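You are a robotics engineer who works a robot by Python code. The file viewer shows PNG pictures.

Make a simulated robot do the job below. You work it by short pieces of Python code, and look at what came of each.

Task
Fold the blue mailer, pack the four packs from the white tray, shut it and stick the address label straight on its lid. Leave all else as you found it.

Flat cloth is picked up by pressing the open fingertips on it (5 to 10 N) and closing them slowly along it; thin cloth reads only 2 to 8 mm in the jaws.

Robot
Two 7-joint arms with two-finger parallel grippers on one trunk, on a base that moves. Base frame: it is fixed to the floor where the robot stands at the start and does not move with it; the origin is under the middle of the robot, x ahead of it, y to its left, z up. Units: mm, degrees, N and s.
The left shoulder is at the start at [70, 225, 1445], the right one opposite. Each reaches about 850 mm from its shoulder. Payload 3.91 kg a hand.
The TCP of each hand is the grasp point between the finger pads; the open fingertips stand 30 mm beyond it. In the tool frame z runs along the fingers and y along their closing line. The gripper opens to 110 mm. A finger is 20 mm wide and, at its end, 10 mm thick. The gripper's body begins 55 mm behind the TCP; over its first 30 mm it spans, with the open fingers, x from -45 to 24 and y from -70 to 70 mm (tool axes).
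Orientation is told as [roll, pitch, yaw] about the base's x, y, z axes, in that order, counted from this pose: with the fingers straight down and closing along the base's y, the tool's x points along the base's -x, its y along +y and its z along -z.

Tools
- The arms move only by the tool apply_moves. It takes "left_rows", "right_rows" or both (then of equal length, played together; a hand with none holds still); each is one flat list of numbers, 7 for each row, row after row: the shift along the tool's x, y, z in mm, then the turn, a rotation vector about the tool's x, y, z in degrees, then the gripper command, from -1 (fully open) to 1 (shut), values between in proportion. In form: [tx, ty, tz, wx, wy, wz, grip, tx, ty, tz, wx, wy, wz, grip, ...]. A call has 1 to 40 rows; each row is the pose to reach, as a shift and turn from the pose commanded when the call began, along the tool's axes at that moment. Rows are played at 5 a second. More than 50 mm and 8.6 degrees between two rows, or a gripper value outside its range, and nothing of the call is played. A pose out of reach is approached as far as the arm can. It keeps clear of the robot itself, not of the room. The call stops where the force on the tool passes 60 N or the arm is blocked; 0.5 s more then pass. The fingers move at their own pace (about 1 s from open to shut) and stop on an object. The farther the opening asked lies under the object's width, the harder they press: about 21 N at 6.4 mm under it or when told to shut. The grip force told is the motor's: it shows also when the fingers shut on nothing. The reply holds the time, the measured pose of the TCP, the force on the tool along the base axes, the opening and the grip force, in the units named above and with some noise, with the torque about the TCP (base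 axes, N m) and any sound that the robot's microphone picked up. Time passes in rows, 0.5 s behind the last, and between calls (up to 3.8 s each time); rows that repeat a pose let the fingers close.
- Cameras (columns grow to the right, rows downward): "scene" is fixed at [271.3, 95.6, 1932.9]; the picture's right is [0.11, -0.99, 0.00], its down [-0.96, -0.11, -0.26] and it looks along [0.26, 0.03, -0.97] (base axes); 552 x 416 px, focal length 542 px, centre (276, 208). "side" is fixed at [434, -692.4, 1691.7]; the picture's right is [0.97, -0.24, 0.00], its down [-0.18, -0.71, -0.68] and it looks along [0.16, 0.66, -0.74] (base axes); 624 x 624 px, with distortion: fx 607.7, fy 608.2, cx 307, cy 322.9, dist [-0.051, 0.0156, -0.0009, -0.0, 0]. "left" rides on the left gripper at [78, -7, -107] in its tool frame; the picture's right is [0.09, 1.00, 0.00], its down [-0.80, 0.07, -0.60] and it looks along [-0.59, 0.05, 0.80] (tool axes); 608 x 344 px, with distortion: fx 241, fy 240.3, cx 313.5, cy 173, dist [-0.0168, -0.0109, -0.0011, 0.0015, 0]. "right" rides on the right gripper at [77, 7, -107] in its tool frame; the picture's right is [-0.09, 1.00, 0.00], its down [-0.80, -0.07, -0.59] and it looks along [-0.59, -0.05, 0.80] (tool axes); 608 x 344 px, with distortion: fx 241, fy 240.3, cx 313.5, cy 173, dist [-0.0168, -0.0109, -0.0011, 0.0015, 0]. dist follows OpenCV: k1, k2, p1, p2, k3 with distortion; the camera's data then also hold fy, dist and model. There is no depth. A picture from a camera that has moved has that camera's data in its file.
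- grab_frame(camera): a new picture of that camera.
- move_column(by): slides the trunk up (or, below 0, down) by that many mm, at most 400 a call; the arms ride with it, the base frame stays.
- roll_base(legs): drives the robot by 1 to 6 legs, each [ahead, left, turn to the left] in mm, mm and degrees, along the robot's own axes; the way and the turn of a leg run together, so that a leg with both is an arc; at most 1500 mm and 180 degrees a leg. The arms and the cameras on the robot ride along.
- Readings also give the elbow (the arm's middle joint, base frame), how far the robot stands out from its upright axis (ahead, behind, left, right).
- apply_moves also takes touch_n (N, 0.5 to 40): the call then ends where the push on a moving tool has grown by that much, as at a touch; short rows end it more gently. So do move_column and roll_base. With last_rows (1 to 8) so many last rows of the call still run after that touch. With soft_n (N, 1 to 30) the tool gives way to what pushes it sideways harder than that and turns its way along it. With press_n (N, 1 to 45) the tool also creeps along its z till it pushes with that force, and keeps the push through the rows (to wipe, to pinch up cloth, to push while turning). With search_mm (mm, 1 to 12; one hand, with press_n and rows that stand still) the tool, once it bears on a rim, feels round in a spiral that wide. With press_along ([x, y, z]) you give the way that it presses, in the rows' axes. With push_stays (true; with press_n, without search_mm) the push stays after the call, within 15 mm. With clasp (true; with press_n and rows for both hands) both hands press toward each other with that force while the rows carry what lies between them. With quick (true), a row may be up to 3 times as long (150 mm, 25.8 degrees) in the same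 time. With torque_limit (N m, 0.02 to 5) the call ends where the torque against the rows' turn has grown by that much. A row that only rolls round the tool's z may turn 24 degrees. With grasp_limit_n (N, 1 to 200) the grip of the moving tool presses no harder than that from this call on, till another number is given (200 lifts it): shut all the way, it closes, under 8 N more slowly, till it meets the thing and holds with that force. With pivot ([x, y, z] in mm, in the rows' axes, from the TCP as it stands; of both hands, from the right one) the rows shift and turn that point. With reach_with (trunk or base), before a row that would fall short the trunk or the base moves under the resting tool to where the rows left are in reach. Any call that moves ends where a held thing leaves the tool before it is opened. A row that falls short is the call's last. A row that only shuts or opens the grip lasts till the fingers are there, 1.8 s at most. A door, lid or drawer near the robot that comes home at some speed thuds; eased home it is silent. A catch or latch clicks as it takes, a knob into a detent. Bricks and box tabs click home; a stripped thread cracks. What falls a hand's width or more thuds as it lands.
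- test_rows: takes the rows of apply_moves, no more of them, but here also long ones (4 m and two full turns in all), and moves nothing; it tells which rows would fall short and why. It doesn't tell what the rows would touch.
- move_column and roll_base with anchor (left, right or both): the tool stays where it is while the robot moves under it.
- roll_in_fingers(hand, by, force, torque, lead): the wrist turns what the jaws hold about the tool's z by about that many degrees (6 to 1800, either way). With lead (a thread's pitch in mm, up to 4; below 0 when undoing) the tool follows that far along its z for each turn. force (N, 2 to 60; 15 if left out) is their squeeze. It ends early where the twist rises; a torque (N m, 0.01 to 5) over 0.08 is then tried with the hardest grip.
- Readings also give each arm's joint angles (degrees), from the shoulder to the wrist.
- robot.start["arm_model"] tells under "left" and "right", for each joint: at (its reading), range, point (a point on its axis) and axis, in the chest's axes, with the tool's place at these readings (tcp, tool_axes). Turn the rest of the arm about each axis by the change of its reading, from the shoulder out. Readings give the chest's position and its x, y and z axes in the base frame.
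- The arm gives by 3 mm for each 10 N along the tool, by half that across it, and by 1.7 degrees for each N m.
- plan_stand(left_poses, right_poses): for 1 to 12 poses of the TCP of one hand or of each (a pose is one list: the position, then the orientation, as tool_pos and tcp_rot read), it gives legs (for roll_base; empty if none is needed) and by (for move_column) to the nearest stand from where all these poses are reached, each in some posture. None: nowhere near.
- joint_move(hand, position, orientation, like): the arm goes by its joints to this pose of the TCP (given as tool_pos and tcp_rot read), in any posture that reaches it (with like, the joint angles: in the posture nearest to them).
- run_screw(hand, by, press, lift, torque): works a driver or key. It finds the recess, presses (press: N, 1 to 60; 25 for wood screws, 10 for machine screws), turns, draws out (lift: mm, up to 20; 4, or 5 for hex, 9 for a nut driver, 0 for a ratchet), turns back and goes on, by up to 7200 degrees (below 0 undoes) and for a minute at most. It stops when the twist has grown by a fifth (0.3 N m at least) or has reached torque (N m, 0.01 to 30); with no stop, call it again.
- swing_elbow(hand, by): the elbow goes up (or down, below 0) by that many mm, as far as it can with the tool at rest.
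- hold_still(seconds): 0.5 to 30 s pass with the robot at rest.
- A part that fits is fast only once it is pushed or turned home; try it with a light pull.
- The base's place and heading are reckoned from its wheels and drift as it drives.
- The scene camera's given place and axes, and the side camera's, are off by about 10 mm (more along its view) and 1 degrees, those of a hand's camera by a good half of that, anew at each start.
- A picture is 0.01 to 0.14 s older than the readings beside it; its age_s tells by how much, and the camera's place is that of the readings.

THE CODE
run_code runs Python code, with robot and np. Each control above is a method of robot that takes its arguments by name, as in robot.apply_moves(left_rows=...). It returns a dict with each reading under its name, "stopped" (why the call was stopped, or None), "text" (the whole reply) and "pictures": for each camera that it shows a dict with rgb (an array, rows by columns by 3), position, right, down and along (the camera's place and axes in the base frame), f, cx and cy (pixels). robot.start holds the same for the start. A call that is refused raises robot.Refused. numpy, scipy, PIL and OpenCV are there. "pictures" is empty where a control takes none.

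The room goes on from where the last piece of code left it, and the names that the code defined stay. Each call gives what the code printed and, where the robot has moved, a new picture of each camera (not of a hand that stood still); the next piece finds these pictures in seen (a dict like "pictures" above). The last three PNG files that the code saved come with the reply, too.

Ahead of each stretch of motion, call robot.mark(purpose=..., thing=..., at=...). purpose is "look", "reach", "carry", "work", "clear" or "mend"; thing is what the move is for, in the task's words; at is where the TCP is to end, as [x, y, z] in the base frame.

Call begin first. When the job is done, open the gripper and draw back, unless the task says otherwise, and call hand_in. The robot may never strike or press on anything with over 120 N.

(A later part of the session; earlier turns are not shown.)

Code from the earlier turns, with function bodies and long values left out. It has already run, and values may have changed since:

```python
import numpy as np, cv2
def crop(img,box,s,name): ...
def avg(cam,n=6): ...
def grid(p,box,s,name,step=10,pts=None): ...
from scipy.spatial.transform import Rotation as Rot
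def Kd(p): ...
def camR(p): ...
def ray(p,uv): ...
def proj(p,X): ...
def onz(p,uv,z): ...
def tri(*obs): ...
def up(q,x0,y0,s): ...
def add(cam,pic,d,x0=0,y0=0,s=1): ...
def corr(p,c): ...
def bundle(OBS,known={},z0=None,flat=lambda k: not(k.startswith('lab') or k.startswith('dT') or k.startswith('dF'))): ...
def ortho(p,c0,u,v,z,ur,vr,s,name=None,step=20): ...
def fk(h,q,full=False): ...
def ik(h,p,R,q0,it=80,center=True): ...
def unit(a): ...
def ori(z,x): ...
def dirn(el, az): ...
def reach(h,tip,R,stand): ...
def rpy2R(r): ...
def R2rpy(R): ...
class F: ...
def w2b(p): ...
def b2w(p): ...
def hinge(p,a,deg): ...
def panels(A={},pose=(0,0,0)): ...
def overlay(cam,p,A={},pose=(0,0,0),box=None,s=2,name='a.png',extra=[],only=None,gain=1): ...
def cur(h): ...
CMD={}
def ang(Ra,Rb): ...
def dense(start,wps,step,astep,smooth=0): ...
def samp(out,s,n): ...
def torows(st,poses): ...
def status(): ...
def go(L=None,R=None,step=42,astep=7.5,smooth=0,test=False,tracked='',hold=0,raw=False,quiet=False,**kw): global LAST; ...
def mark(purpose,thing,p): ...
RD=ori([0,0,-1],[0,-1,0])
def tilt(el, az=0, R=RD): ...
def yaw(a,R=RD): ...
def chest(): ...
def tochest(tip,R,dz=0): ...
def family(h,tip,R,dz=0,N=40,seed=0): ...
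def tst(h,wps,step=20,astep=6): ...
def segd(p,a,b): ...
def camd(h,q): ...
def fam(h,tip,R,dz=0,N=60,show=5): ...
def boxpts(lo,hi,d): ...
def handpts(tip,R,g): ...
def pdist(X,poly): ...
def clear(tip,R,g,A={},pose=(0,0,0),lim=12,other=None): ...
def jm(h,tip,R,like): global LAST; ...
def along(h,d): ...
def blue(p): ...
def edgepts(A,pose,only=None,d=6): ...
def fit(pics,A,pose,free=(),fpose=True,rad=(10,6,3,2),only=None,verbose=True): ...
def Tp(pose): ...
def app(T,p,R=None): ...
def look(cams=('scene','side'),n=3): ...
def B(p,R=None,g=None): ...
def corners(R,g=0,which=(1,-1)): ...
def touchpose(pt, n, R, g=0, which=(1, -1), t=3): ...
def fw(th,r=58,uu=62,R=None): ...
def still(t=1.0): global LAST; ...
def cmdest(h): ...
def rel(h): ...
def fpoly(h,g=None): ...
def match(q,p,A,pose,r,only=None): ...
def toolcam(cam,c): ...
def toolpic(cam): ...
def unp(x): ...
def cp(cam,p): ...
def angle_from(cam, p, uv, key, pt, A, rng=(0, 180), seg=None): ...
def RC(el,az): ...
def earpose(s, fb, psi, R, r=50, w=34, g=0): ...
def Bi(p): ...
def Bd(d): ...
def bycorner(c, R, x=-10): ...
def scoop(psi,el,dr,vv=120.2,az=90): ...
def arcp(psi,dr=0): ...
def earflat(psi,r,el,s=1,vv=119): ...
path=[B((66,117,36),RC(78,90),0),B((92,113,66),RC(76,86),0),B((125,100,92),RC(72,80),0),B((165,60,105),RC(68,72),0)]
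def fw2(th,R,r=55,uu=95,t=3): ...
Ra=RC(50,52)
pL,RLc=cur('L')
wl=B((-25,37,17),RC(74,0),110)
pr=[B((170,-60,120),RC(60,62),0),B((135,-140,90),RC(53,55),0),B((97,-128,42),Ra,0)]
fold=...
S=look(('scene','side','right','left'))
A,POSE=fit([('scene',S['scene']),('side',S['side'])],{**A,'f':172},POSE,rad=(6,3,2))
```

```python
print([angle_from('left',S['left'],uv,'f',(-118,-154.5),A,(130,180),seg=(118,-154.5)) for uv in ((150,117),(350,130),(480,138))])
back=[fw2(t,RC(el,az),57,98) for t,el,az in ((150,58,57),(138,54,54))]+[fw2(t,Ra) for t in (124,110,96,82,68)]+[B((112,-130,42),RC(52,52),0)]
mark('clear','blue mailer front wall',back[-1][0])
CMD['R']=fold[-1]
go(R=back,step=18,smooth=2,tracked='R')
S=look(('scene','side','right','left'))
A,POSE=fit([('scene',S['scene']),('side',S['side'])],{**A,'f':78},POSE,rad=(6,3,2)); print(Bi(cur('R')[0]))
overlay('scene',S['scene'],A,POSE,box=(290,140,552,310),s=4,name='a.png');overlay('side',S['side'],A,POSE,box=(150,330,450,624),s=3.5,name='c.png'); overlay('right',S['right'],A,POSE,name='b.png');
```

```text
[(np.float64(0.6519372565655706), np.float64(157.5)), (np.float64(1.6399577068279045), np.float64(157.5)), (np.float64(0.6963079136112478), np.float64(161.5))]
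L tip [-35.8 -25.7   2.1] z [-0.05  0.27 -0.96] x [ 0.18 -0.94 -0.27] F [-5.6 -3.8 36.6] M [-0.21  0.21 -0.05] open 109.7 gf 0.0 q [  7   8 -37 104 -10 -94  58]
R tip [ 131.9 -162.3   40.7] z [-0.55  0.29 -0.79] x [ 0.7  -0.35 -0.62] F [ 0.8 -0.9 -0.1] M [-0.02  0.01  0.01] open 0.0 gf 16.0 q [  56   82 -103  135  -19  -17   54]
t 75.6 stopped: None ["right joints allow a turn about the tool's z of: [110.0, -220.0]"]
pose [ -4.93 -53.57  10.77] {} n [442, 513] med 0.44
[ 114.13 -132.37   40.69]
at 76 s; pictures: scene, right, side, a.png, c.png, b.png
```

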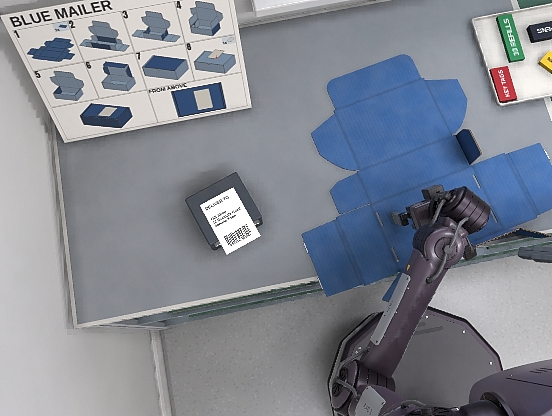

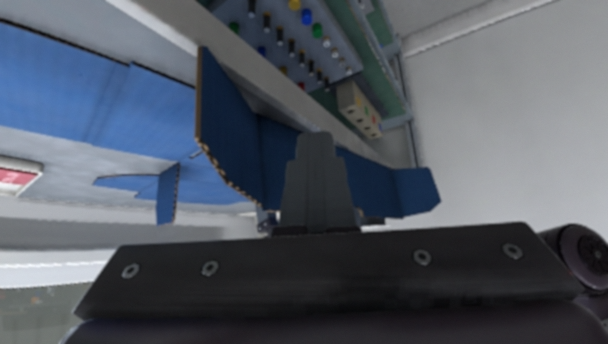

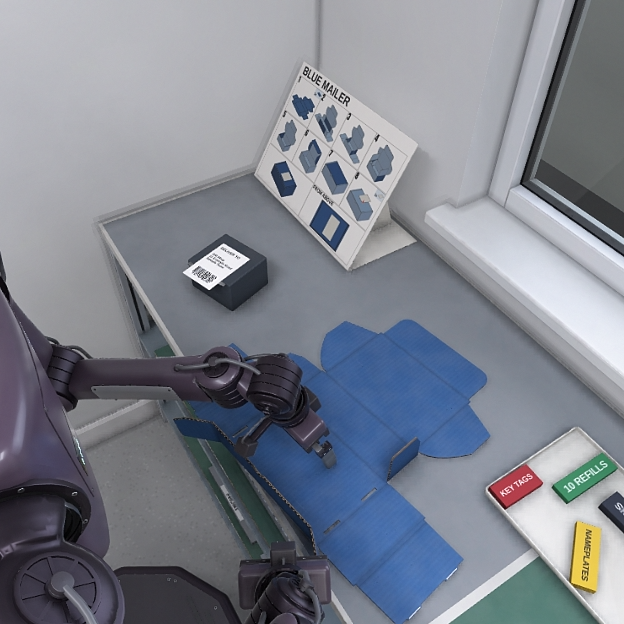

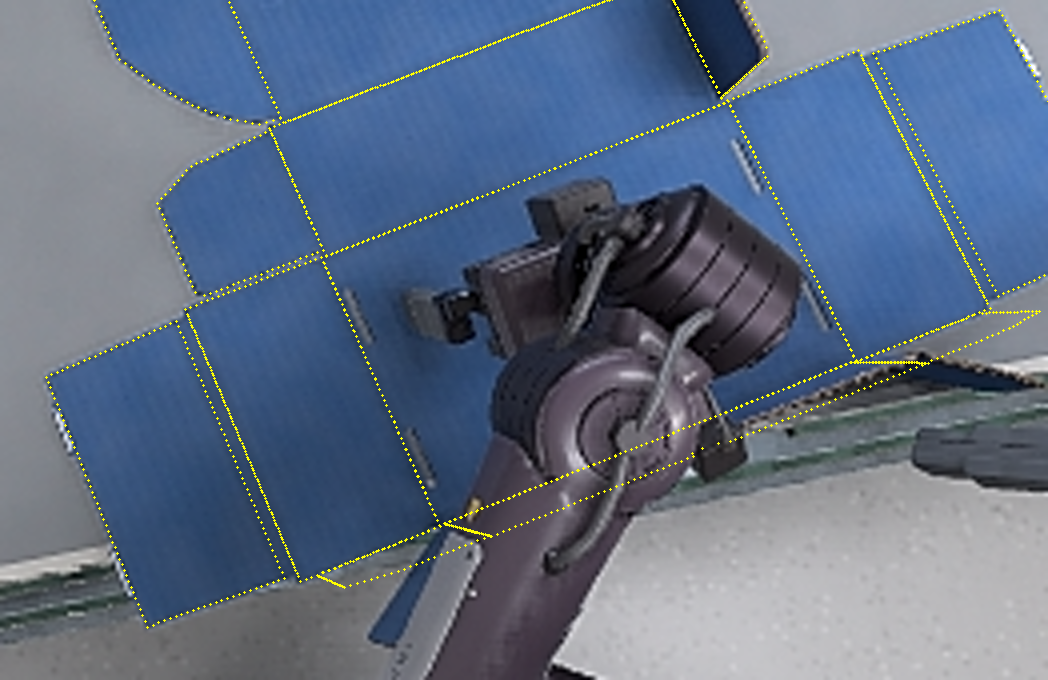

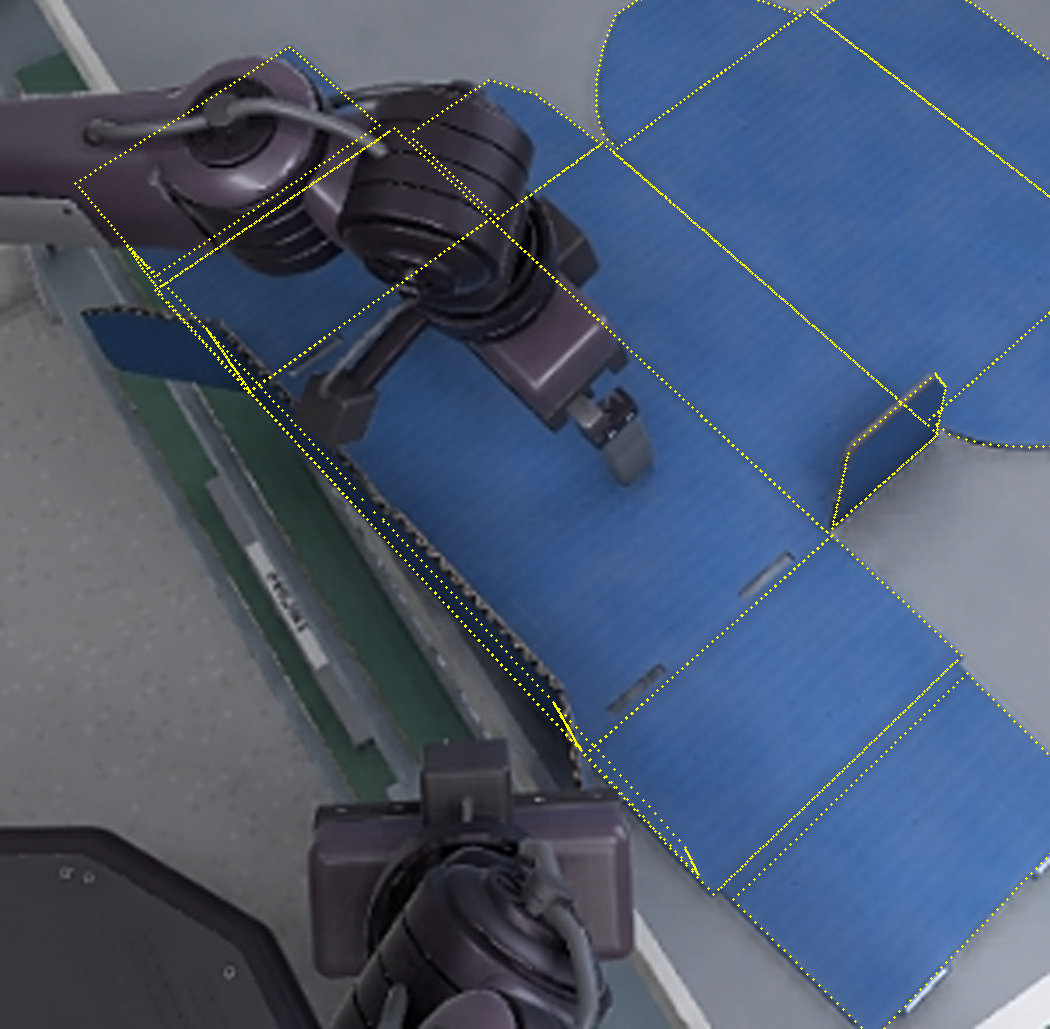

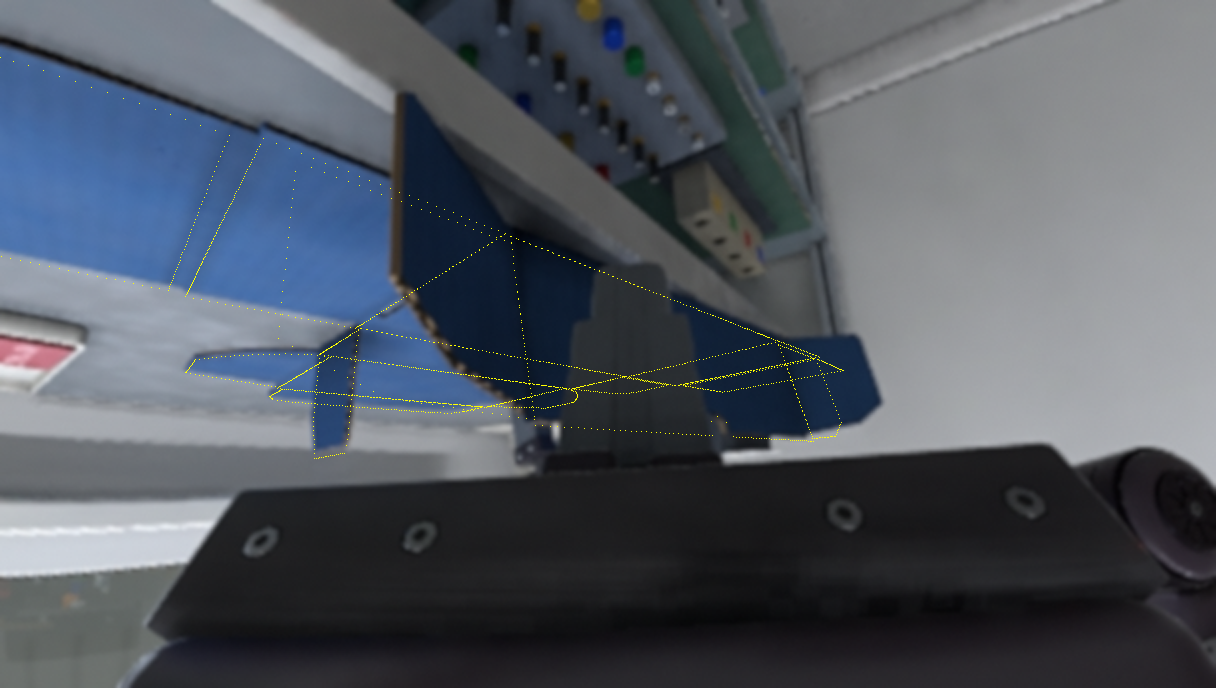

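```python
print(angle_from('scene',S['scene'],up((800,403),290,140,4),'f',(-118,-154.5),A,(40,100),seg=(118,-154.5)),angle_from('side',S['side'],up((480,603),150,330,3.5),'f',(-118,-154.5),A,(40,100),seg=(118,-154.5)))
A['f']=84
print(angle_from('right',S['right'],up((395,280),0,0,2),'efR',(191,-137),A,(-70,40)),angle_from('side',S['side'],up((82,313),150,330,3.5),'efL',(-191,-137),A,(-70,40)))
A.update(efR=-34,efL=-38)
def earpose(s,fb,psi,R,wall=90,r=48,w=34,g=0,t=2.5):
    a=np.radians(psi); Rw=Rot.from_rotvec([fb*np.radians(wall-90),0,0]).as_matrix()
    d=Rw@np.array([s*np.cos(a),-fb*np.sin(a),0]); n=Rw@np.array([-s*np.sin(a),-fb*np.cos(a),0]); upv=Rw@np.array([0,0,1.])
    return B(np.array([s*118,fb*77,0])+w*upv+r*d-n*(t+(corners(R,g)@n).max()),R,g)
spec=[(-48,56,50),(-30,58,52),(-5,60,56),(20,62,62),(45,64,68),(70,66,74),(95,68,80),(120,70,86),(145,72,90),(170,72,92)]
path=[earpose(1,-1,a,RC(el,az),84 if a<100 else 80) for a,el,az in spec]
pL,RLc=cur('L')
for w_,(a,_,_) in zip(path,spec): print(a,np.round(Bi(w_[0])),clear(*w_,{**A,'efR':max(a,-34),'f':84 if a<100 else 80},POSE,other=(pL,RLc,110)))
go(R=path,step=18,smooth=3,test=True);
```

```text
(np.float64(0.28841105144206164), np.float64(81.5)) (np.float64(0.4257574716224508), np.float64(82.0))
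(np.float64(3.6010498799173223), np.float64(-35.0)) (np.float64(0.512940643302043), np.float64(-36.0))
-48 [ 140. -125.   29.] {'fm-efR': 6.7, 'hands': 136.0}
-30 [ 153. -116.   30.] {'fm-efR': 0.0, 'hands': 142.0}
-5 [ 164. -100.   32.] {'fp-efR': 11.2, 'fm-efR': 0.6, 'hands': 142.0}
20 [169. -79.  34.] {'fp-efR': 9.1, 'fm-efR': 2.5, 'hands': 132.0}
45 [163. -57.  36.] {'fp-efR': 6.4, 'fm-efR': 2.5, 'hands': 116.0}
70 [146. -40.  38.] {'fp-efR': 3.2, 'fm-efR': 2.5, 'hands': 93.0}
95 [128. -32.  39.] {'fp-efR': 2.5, 'fm-efR': 5.1, 'hands': 72.0}
120 [107. -34.  42.] {'fp-efR': 2.5, 'fm-efR': 8.0, 'hands': 49.0}
145 [ 88. -43.  40.] {'fp-efR': 2.5, 'fm-efR': 10.6, 'hands': 26.0}
170 [ 73. -62.  37.] {'fp-f': 9.6, 'fp-efR': 1.7, 'hands': 11.0}
rows 13 every row is in reach
at 76 s; pictures: scene, side
```

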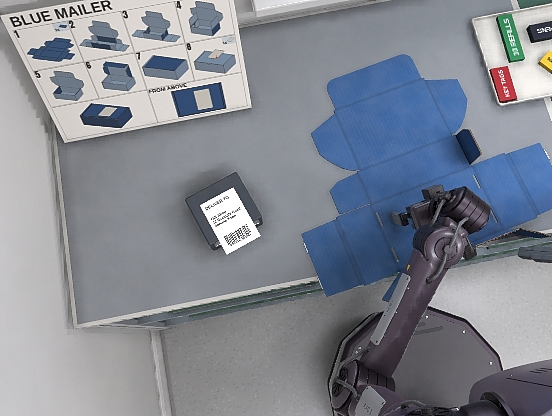

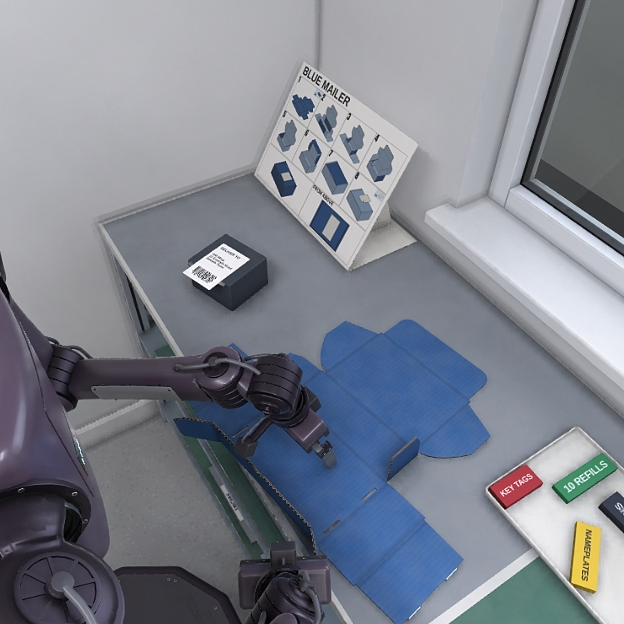

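```python
A['f']=82
spec=[(-48,56,50),(-30,58,52),(-5,60,56),(20,60,62),(45,60,68),(70,60,74),(95,60,80),(120,60,86),(145,60,90),(171,60,92)]
path=[earpose(1,-1,a,RC(el,az),82 if a<100 else 76) for a,el,az in spec]
print(clear(*path[-1],{**A,'efR':171,'f':76},POSE,other=(pL,RLc,110)))
mark('work','blue mailer right front ear',path[-1][0])
go(R=path,step=18,smooth=3)
S=look(('scene','side','right','left'))
overlay('right',S['right'],{**A,'efR':168,'f':77},POSE,name='b.png',only=['f','efR','base'],gain=1.4); overlay('left',S['left'],{**A,'efR':168,'f':77},POSE,name='a.png',only=['f','efR','base'],gain=1.4);
```

```text
{'fp-f': 8.4, 'fp-efR': 2.5, 'hands': 30.0}
L tip [-35.8 -25.6   2.1] z [-0.05  0.27 -0.96] x [ 0.18 -0.94 -0.27] F [-5.  -5.9 35.7] M [-0.21  0.18  0.  ] open 109.7 gf 0.1 q [  7   8 -37 103 -10 -94  58]
R tip [  77.4 -102.6   39.1] z [-0.49 -0.11 -0.87] x [ 0.84  0.19 -0.5 ] F [0.6 0.2 0.4] M [ 0.02 -0.02  0.01] open 0.0 gf 16.1 q [  74   52 -100  111  -52    4   43]
t 78.6 stopped: None ["right joints allow a turn about the tool's z of: [130.0, -230.0]"]
at 79 s; pictures: scene, right, side, b.png, a.png
```

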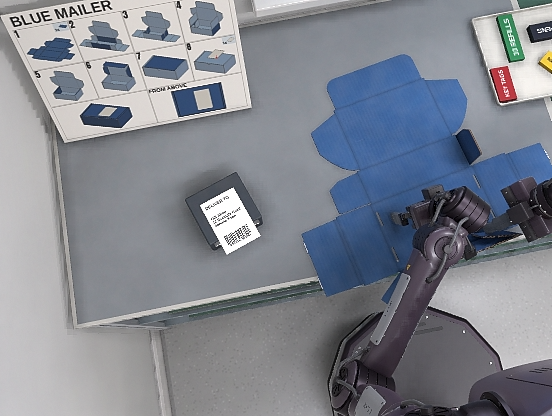

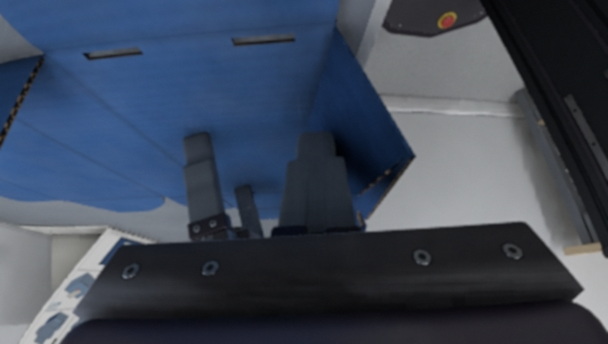

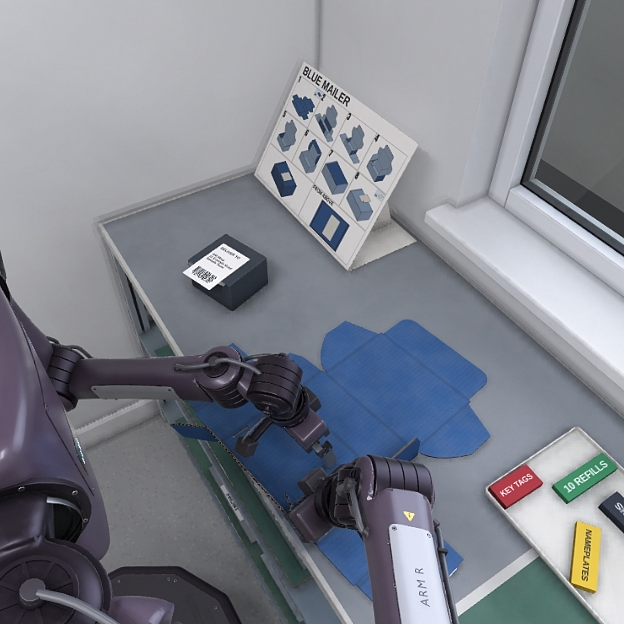

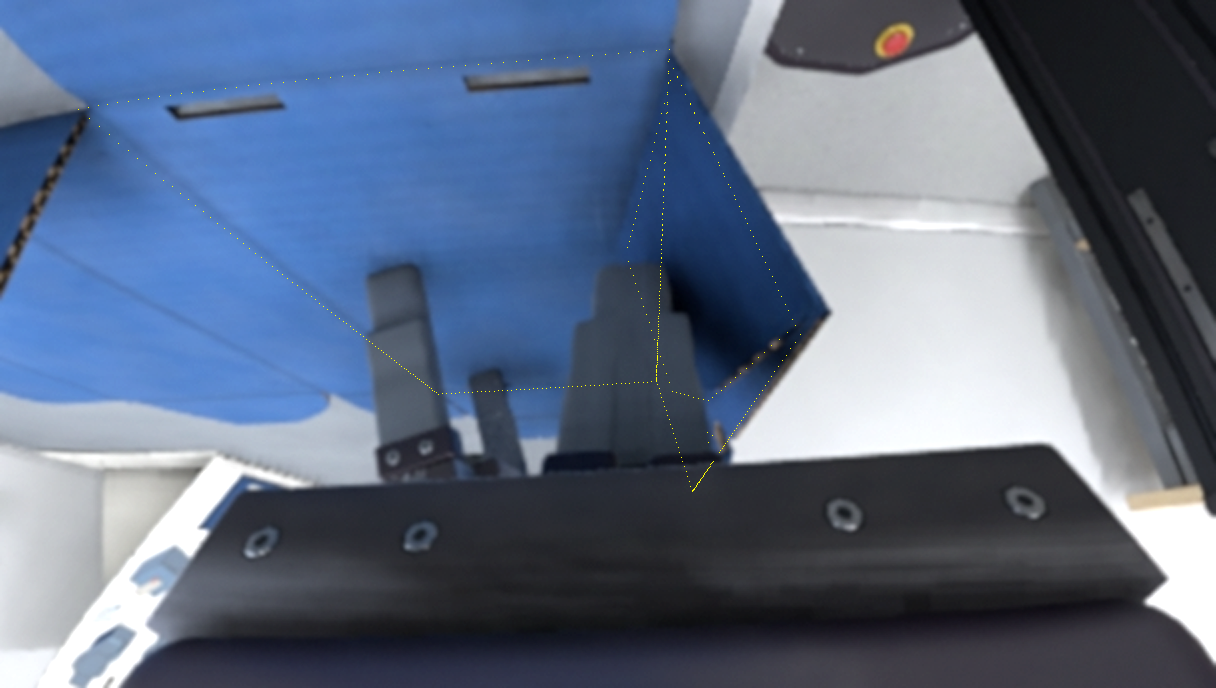

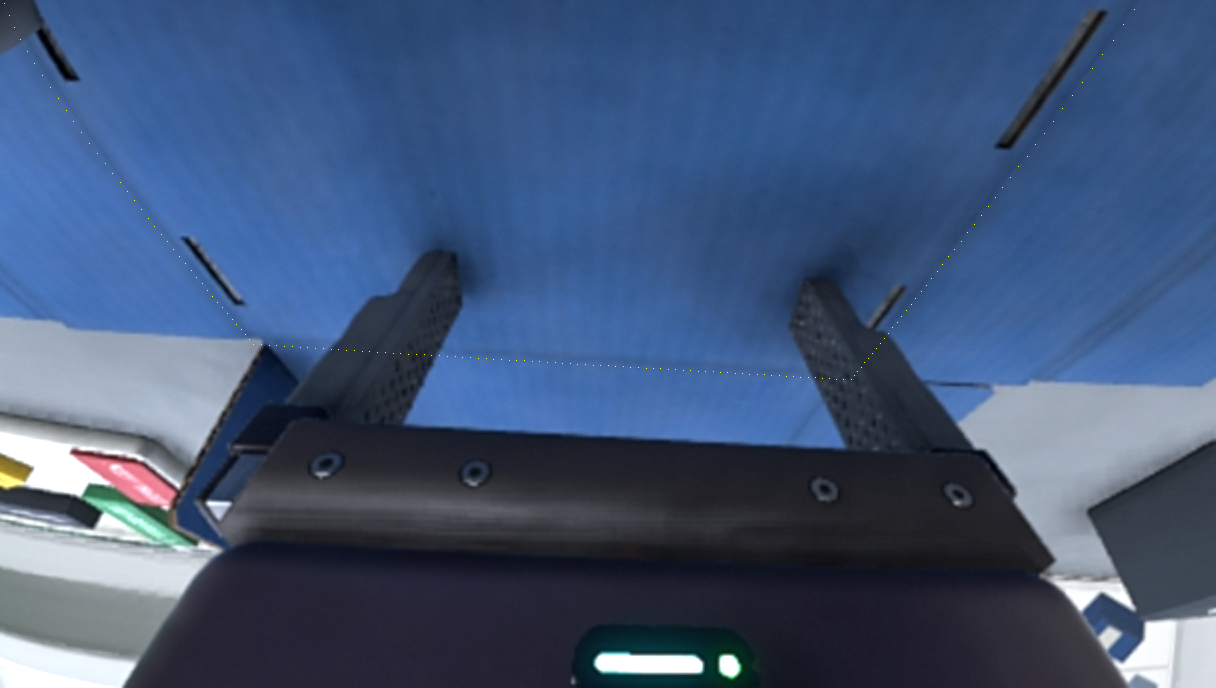

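```python
def lean(tu,tv,R=RD):  # hand leaning tu deg to +u (right) and tv deg toward the robot
    return Rot.from_euler('yx',[tu,tv],degrees=True).as_matrix()@R
print(lean(10,20)[:,2])
def bw(th,R,d=42,L=73.0,psi=90,s=1):
    a=np.radians(th); ps=np.radians(psi); dn=d*np.sin(ps)
    c=np.array([s*(119+d*np.cos(ps)),77+L*np.cos(a)-dn*np.sin(a),-1+L*np.sin(a)+dn*np.cos(a)])
    return B(c-10*R[:,0],R,0)
pre=bw(0,lean(6,0),L=80)
path=[earpose(1,-1,140,RC(60,90),80,w=48),B((122,-25,72),RC(62,80),0),B((150,10,98),yaw(55,lean(0,0)) if False else tilt(68,75,yaw(55)),0),B((135,140,100),lean(8,0,yaw(5)),0),B((120,172,75),lean(6,0),0),pre]
A['efR']=85
for w_ in path[1:]: print(np.round(Bi(w_[0])),clear(*w_,A,POSE,other=(pL,RLc,110)))
rise=[bw(t,lean(6+4*t/90,max(0,(t-35)/55*18))) for t in (0,10,20,32,44,56,68,80,91)]
for w_,t in zip(rise,(0,10,20,32,44,56,68,80,91)): print(t,np.round(Bi(w_[0])),clear(*w_,{**A,'b':t},POSE,other=(pL,RLc,110)))
go(R=path+rise,smooth=8,test=True);
```

```text
[-0.17  0.34 -0.93]
[122. -25.  72.] {'fp-efR': 0.0, 'fm-efR': 0.6, 'hands': 69.0}
[150.  10.  98.] {'hands': 92.0}
[135. 140. 100.] {'hands': 108.0}
[120. 172.  75.] {'hands': 95.0}
[119. 167.  41.] {'fp-ebR': 7.1, 'fm-ebR': 7.1, 'hands': 82.0}
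0 [119. 160.  41.] {'fp-ebR': 1.0, 'fm-ebR': 1.0, 'hands': 78.0}
10 [119. 152.  53.] {'fp-ebR': 1.0, 'fm-ebR': 1.0, 'hands': 76.0}
20 [119. 141.  63.] {'fp-ebR': 1.0, 'fm-ebR': 1.0, 'hands': 74.0}
32 [119. 127.  73.] {'fp-ebR': 1.0, 'fm-ebR': 1.0, 'hands': 74.0}
44 [119. 110.  80.] {'fp-ebR': 1.0, 'fm-ebR': 1.0, 'hands': 71.0}
56 [119.  93.  84.] {'fp-ebR': 1.0, 'fm-ebR': 1.0, 'hands': 50.0}
68 [119.  75.  84.] {'fp-ebR': 1.0, 'fm-ebR': 1.0, 'hands': 31.0}
80 [119.  58.  81.] {'fp-ebR': 1.0, 'fm-ebR': 1.0, 'hands': 22.0}
91 [119.  43.  74.] {'fp-ebR': 1.0, 'fm-ebR': 1.0, 'hands': 21.0}
rows 18 every row is in reach
at 79 s; pictures: scene, side
```

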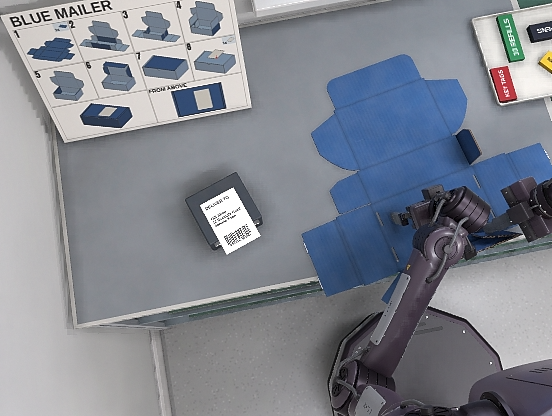

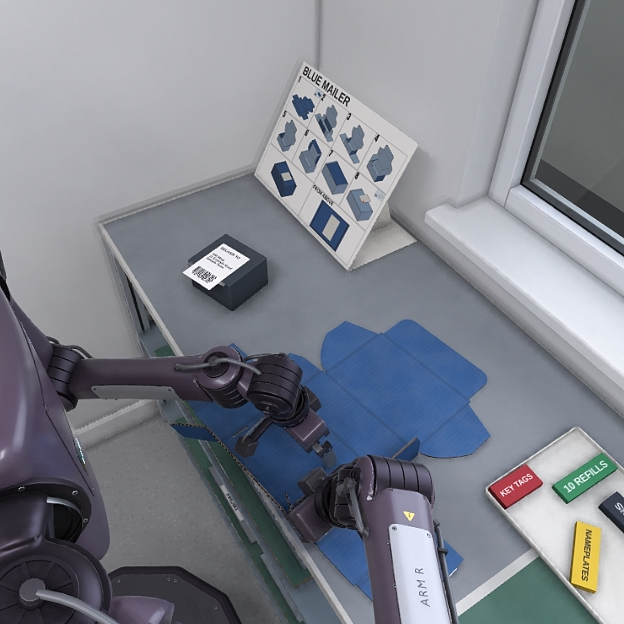

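```python
path[1]=B((125,-25,68),RC(62,80),0)
mark('reach','blue mailer right back ear',pre[0])
go(R=path,smooth=8,step=36)
S=look(('scene','side','right'))
A,POSE=fit([('scene',S['scene']),('side',S['side'])],A,POSE,rad=(4,3,2)); print(Bi(cur('R')[0]))
overlay('scene',S['scene'],A,POSE,box=(400,90,552,270),s=6,name='a.png'); overlay('right',S['right'],A,POSE,name='b.png',gain=1.3,extra=fpoly('R'));
```

```text
L tip [-35.8 -25.6   2.1] z [-0.05  0.27 -0.96] x [ 0.18 -0.94 -0.27] F [-3.9 -5.4 33.2] M [-0.21  0.23  0.03] open 109.7 gf 0.0 q [  7   8 -37 104 -10 -94  58]
R tip [ 80.9 132.7  40.2] z [-0.1  -0.02 -0.99] x [ 0.19 -0.98  0.01] F [-1.8 -0.4  0.1] M [0.02 0.02 0.  ] open 0.0 gf 16.6 q [  85    6 -109   43  -70   16  120]
t 82.7 stopped: None ["right joints allow a turn about the tool's z of: [60.0, -320.0]"]
pose [ -4.95 -53.5   10.8 ] {} n [355, 278] med 0.4
[119.23 166.8   40.23]
at 83 s; pictures: scene, right, side, a.png, b.png
```

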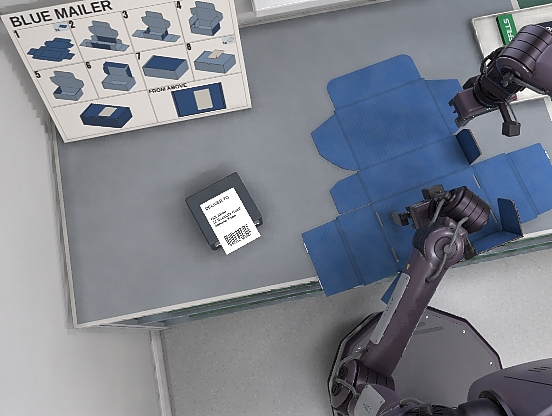

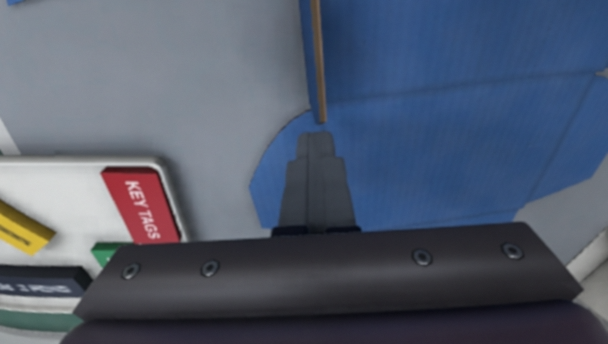

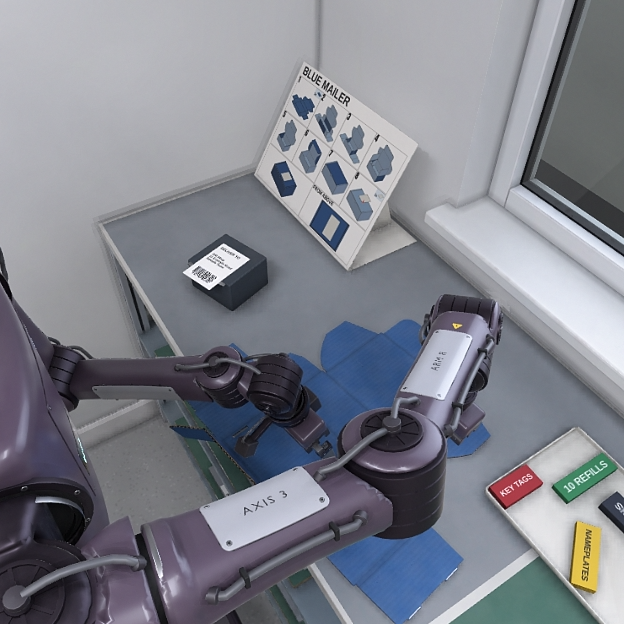

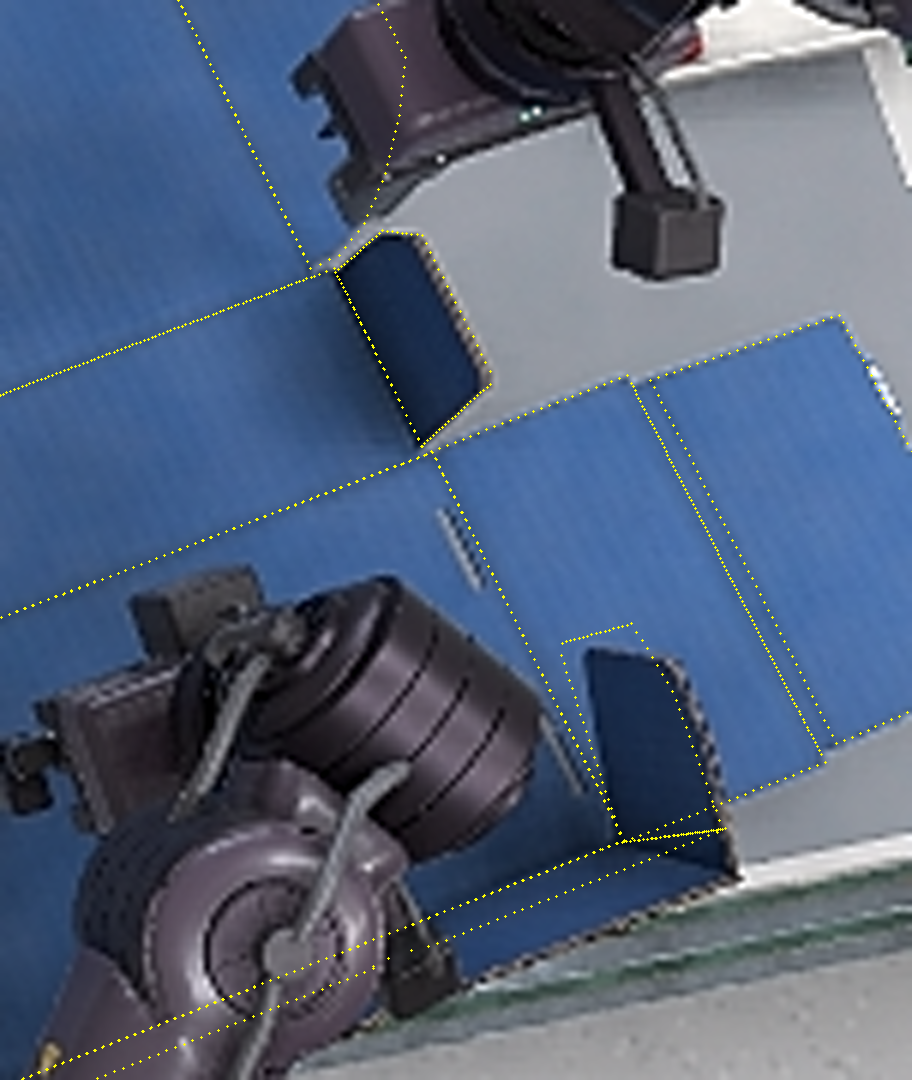

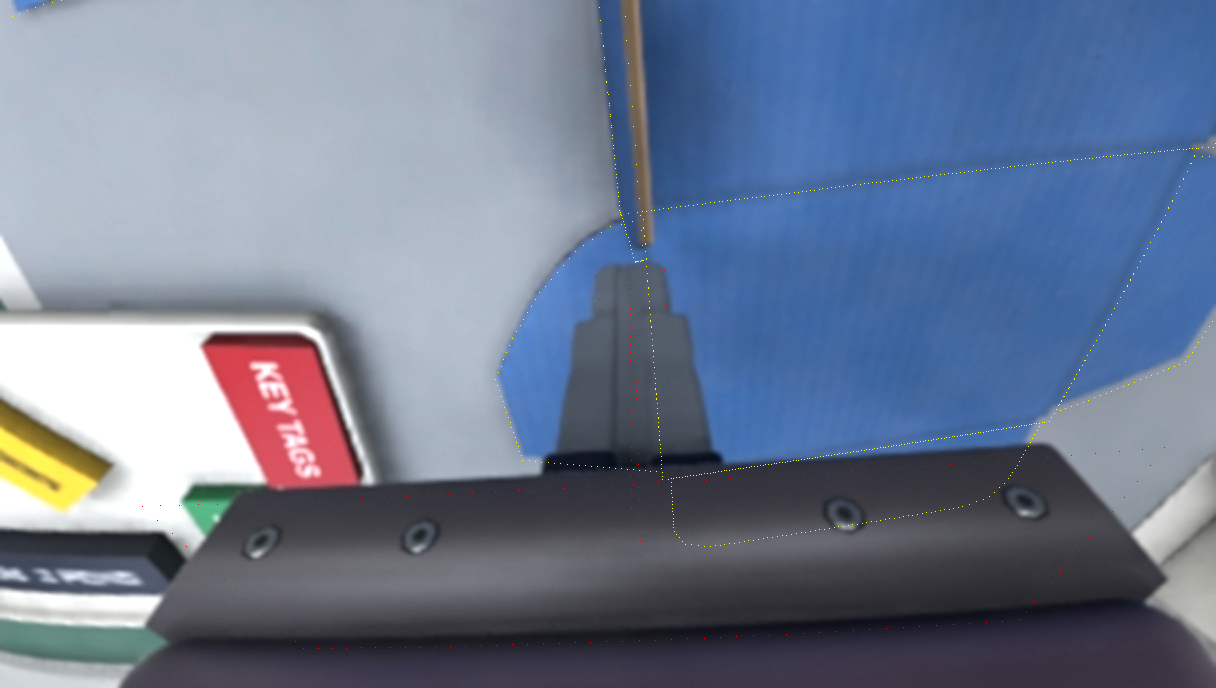

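```python
print(angle_from('scene',S['scene'],up((600,932),400,90,6),'f',(-118,-154.5),A,(40,100),seg=(118,-154.5)))
A['f']=69; print(angle_from('scene',S['scene'],up((588,650),400,90,6),'efR',(191,-82),A,(40,120)))
def bw(th,R,d=42,L=73.0,psi=90,s=1):
    a=np.radians(th); ps=np.radians(psi); dn=d*np.sin(ps)
    c=np.array([s*(117.5+d*np.cos(ps)),77+L*np.cos(a)-dn*np.sin(a),-1+L*np.sin(a)+dn*np.cos(a)])
    return B(c-10*R[:,0],R,0)
rise=[bw(t,lean(6+4*t/90,max(0,(t-35)/55*18)),L=72) for t in (0,10,20,32,44,56,68,80,89)]
mark('work','blue mailer back wall',rise[-1][0])
go(R=rise,step=13,smooth=2)
S=look(('scene','side','right'))
A['b']=88
A,POSE=fit([('scene',S['scene']),('side',S['side'])],A,POSE,free=('b','l'),rad=(8,6,3,2)); print(Bi(cur('R')[0]))
overlay('scene',S['scene'],A,POSE,box=(290,90,552,310),s=4,name='a.png'); overlay('right',S['right'],A,POSE,name='b.png',gain=1.3); overlay('side',S['side'],A,POSE,box=(150,230,540,624),s=2.6,name='c.png');
```

```text
(np.float64(0.1447167298598944), np.float64(70.0))
(np.float64(1.6698491845808527), np.float64(84.0))
L tip [-35.7 -25.5   2.1] z [-0.05  0.27 -0.96] x [ 0.18 -0.94 -0.28] F [-4.5 -3.2 33.3] M [-0.16  0.2   0.03] open 109.7 gf 0.0 q [  7   8 -37 103 -10 -93  58]
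R tip [101.1  11.6  78.5] z [-0.23  0.26 -0.94] x [ 0.18 -0.94 -0.31] F [ 0.9 -2.6 10.1] M [-0.07  0.01  0.02] open 0.0 gf 16.6 q [  84   44 -101  109  -58  -16  138]
t 85.5 stopped: None ["right joints allow a turn about the tool's z of: [40.0, -330.0]"]
pose [ -5.12 -54.16  10.63] {'b': 87.2, 'l': -1.5} n [352, 393] med 0.76
[116.54  45.05  78.45]
at 85 s; pictures: scene, right, side, a.png, b.png, c.png
```

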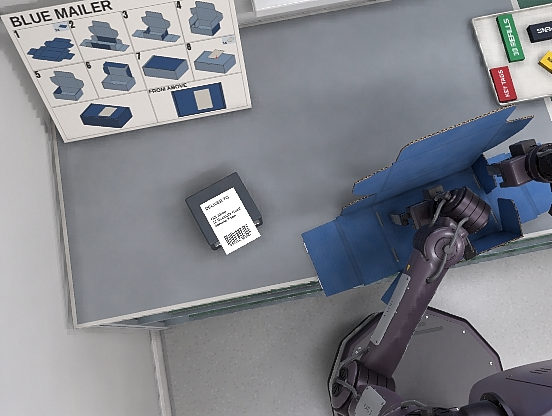

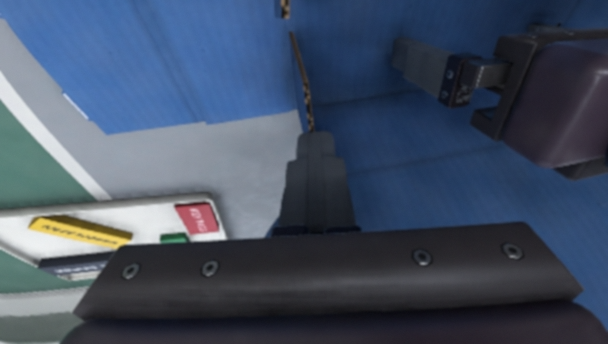

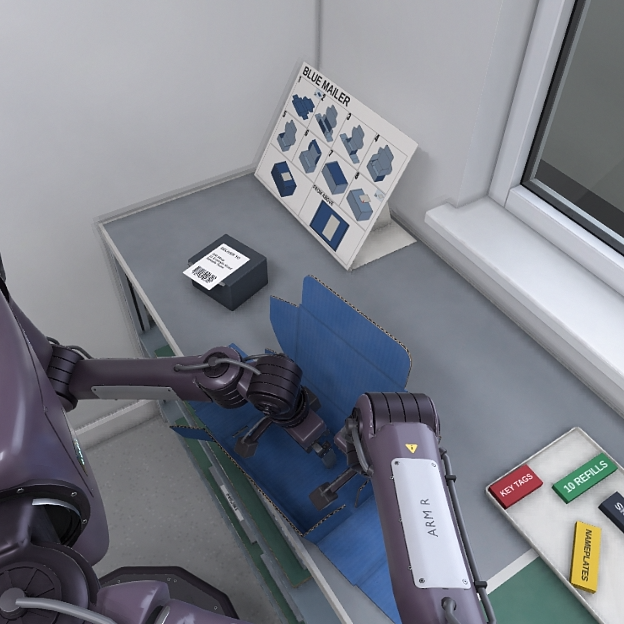

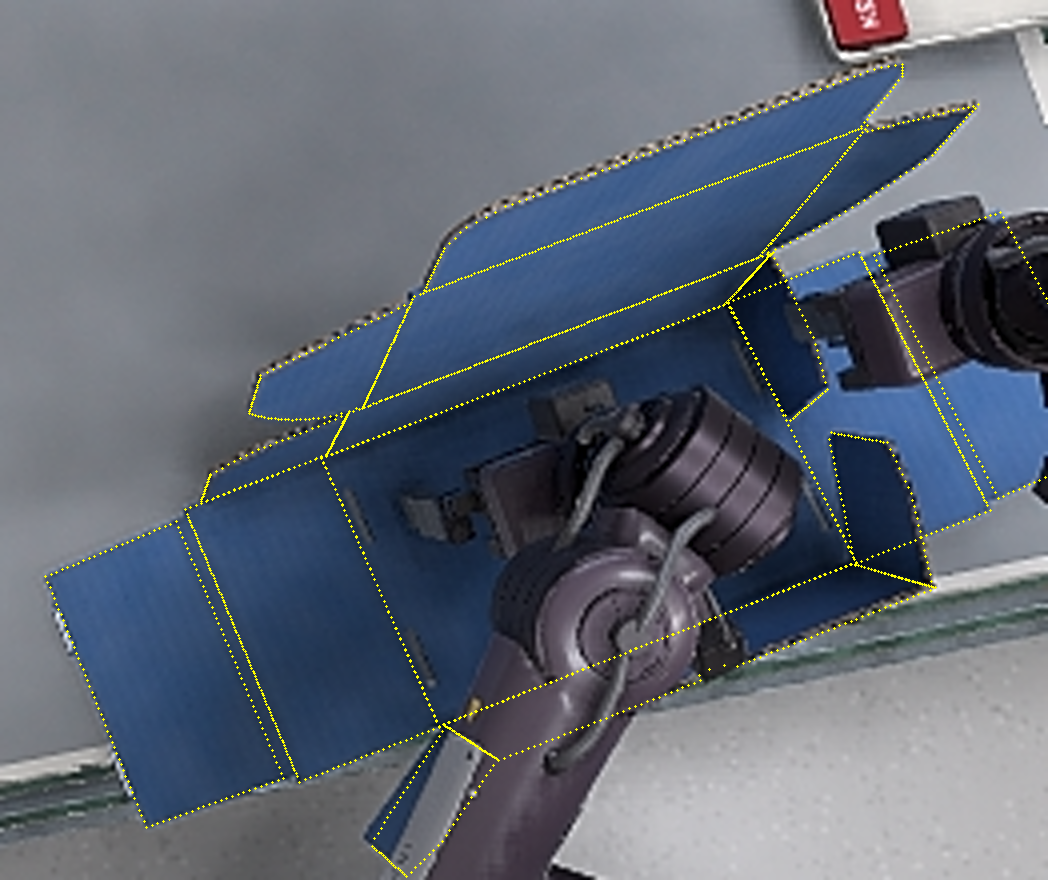

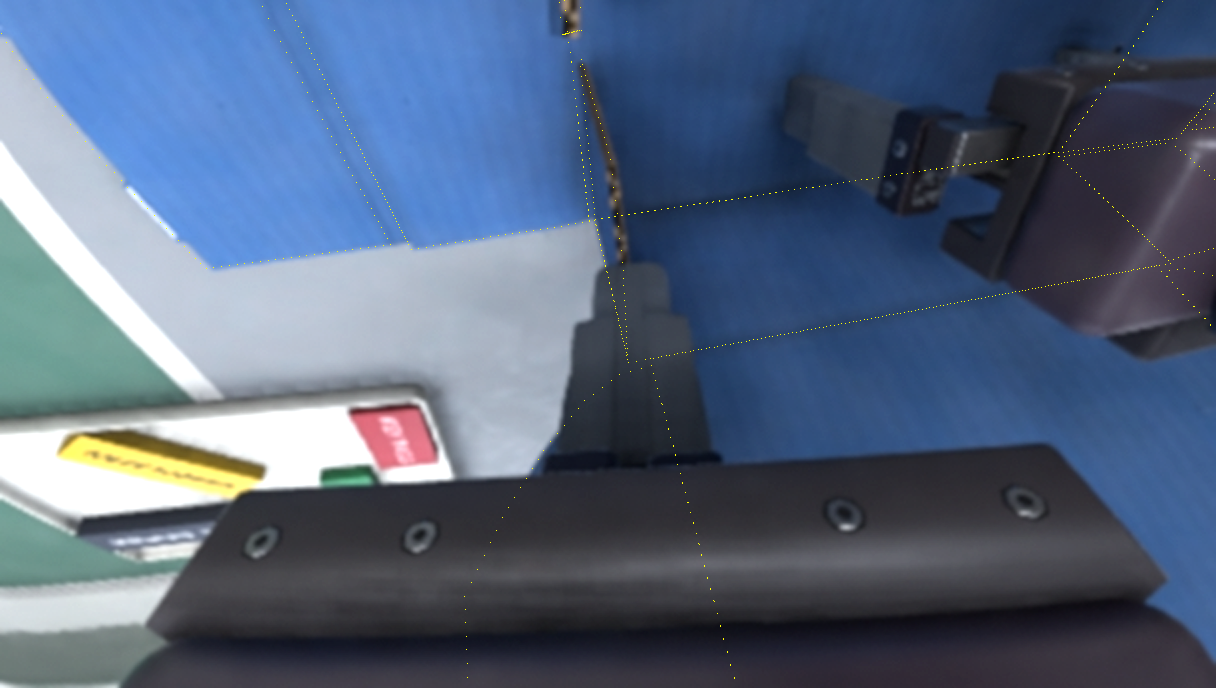

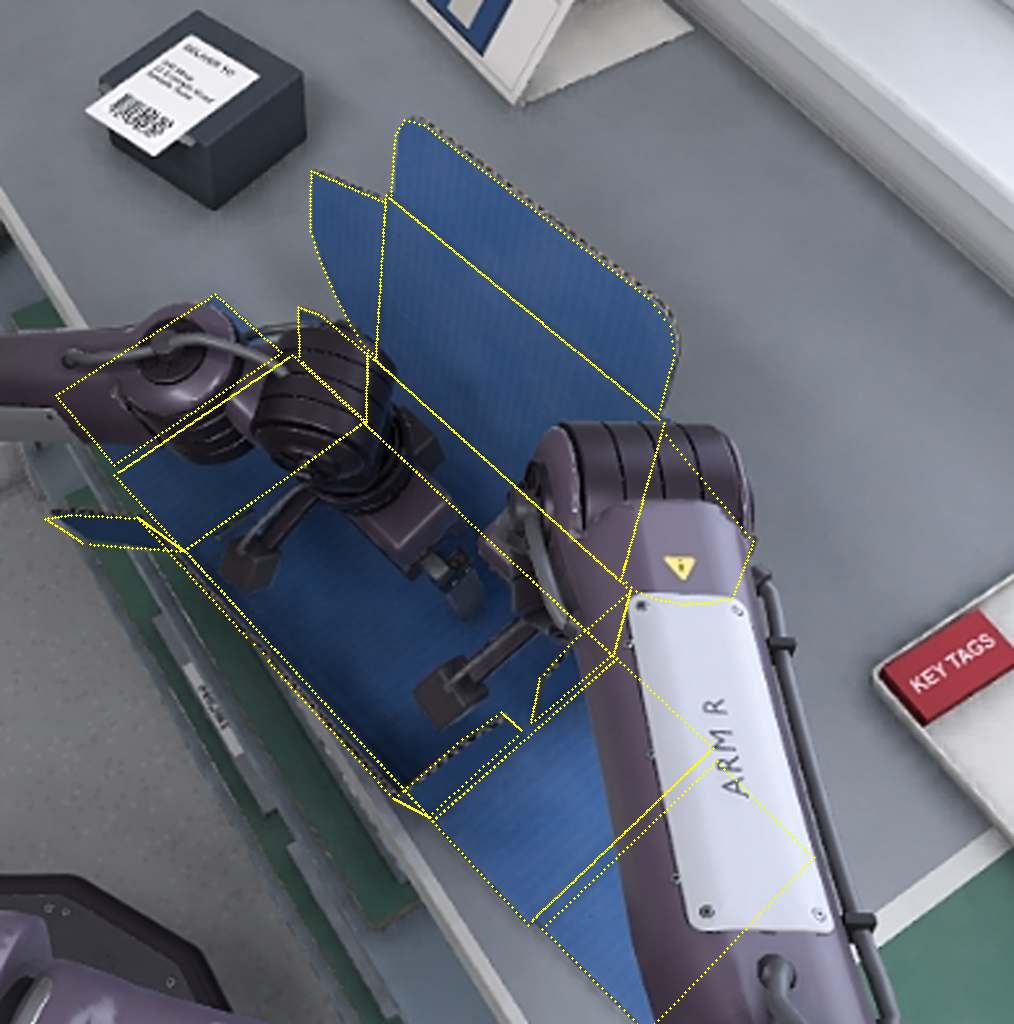

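```python
p,R=cur('R')
mark('work','blue mailer back wall',p+Bd((-15,2,-2)))
go(R=[(p+Bd((-8,-0.5,0)),),(p+Bd((-15,1.5,-0.5)),)],step=8,quiet=True)
go(R=[(None,)],hold=3,press_n=22,press_along=along('R',(0,0,-1)),push_stays=True)
S=look(('scene','side','right'))
A.update(f=70,efR=84,ebR=110,b=89)
A,POSE=fit([('scene',S['scene']),('side',S['side'])],A,POSE,free=('b','l'),rad=(6,3,2)); print(Bi(cur('R')[0]))
overlay('right',S['right'],A,POSE,name='b.png',gain=1.3)
pL,RLc=cur('L'); oR=(*cur('R'),0)
specB=[(-14,52,-90),(5,52,-90),(25,52,-88),(45,52,-82),(68,54,-72),(92,56,-58),(116,58,-44),(140,60,-30),(166,60,-20)]
earB=[earpose(-1,1,a,RC(el,az),90,w=36) for a,el,az in specB]
pre=[(pL+Bd((0,-4,25)),RLc,90),B((-50,15,92),RC(70,-15),30),B((-190,20,105),RC(60,-60),0),B((-215,70,80),RC(54,-84),0),B((-196,102,48),RC(52,-90),0)]
def disp_clear(w_):
    H=np.vstack(list(handpts(*w_).values())); D=np.array([[-482,-38,72],[-372,2,72],[-407,102,72],[-516,63,72]],float); Lb=np.array([[-453,-63,73],[-380,-38,73],[-417,70,74],[-488,45,75]],float)
    return round(float(min(pdist(H,D),pdist(H,Lb),pdist(H,np.array([[-372,2,0],[-372,2,72],[-407,102,72],[-407,102,0.]])))))
for w_ in pre[1:]: print(np.round(Bi(w_[0])),clear(*w_,A,POSE,other=oR),disp_clear(w_))
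for w_,(a,_,_) in zip(earB,specB): print(a,np.round(Bi(w_[0])),clear(*w_,{**A,'ebL':max(a,0)},POSE,other=oR),disp_clear(w_))
go(L=pre+earB,smooth=6,test=True);
```

```text
L tip [-35.7 -25.6   2.2] z [-0.05  0.28 -0.96] x [ 0.18 -0.94 -0.28] F [-4.1 -0.7 35. ] M [-0.11  0.32  0.05] open 109.7 gf 0.1 q [  8   8 -37 103 -10 -93  58]
R tip [83.6  5.9 74. ] z [-0.23  0.26 -0.94] x [ 0.17 -0.94 -0.31] F [ -0.9 -10.5  20.3] M [-0.29  0.09  0.02] open 0.0 gf 16.8 q [  85   42 -102  109  -58  -16  140]
t 87.6 stopped: None ['left_mean force: [-1.59, 2.94, 32.48]', 'right_mean force: [-7.59, -1.74, 18.06]', "right joints allow a turn about the tool's z of: [40.0, -330.0]"]
pose [ -4.8  -54.18  10.64] {'b': 91.0, 'l': -1.9} n [363, 392] med 0.78
[97.99 42.7  73.98]
[-50.  15.  92.] {'hands': 32.0} 272
[-190.   20.  105.] {'hands': 224.0} 133
[-215.   70.   80.] {'hands': 266.0} 47
[-196.  102.   48.] {'hands': 261.0} 13
-14 [-161.  102.   36.] {'fm-ebL': 10.1, 'body-dL': 5.5, 'hands': 229.0} 32
5 [-167.   86.   36.] {'fm-ebL': 0.0, 'body-dL': 10.5, 'hands': 233.0} 29
25 [-168.   70.   36.] {'fm-ebL': 3.2, 'body-dL': 11.5, 'hands': 231.0} 38
45 [-163.   54.   36.] {'fp-ebL': 11.0, 'fm-ebL': 3.0, 'body-dL': 9.7, 'hands': 222.0} 50
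68 [-150.   38.   36.] {'fp-ebL': 9.2, 'fm-ebL': 2.8, 'body-dL': 9.4, 'hands': 199.0} 93
92 [-131.   29.   36.] {'fp-ebL': 7.5, 'fm-ebL': 2.5, 'hands': 168.0} 141
116 [-109.   28.   36.] {'fp-ebL': 5.6, 'fm-ebL': 2.2, 'hands': 130.0} 171
140 [-89.  36.  36.] {'fp-ebL': 3.7, 'fm-ebL': 2.0, 'hands': 92.0} 198
166 [-74.  54.  36.] {'fp-b': 11.1, 'fp-ebL': 1.8, 'fm-ebL': 2.9, 'hands': 67.0} 216
rows 25 left hand would fall short: row 11, 12, 13, 14, 15, 16, 17, 18, 19, 20, 21, 22, 23, 24, 25 (row 11: the arm would meet the robot's body; short by 18.0 mm and 6.0 degrees; another posture of the arm reaches the last pose; with reach_with the robot looks for a place from which the rows are in reach)
at 88 s; pictures: scene, right, side, b.png
```

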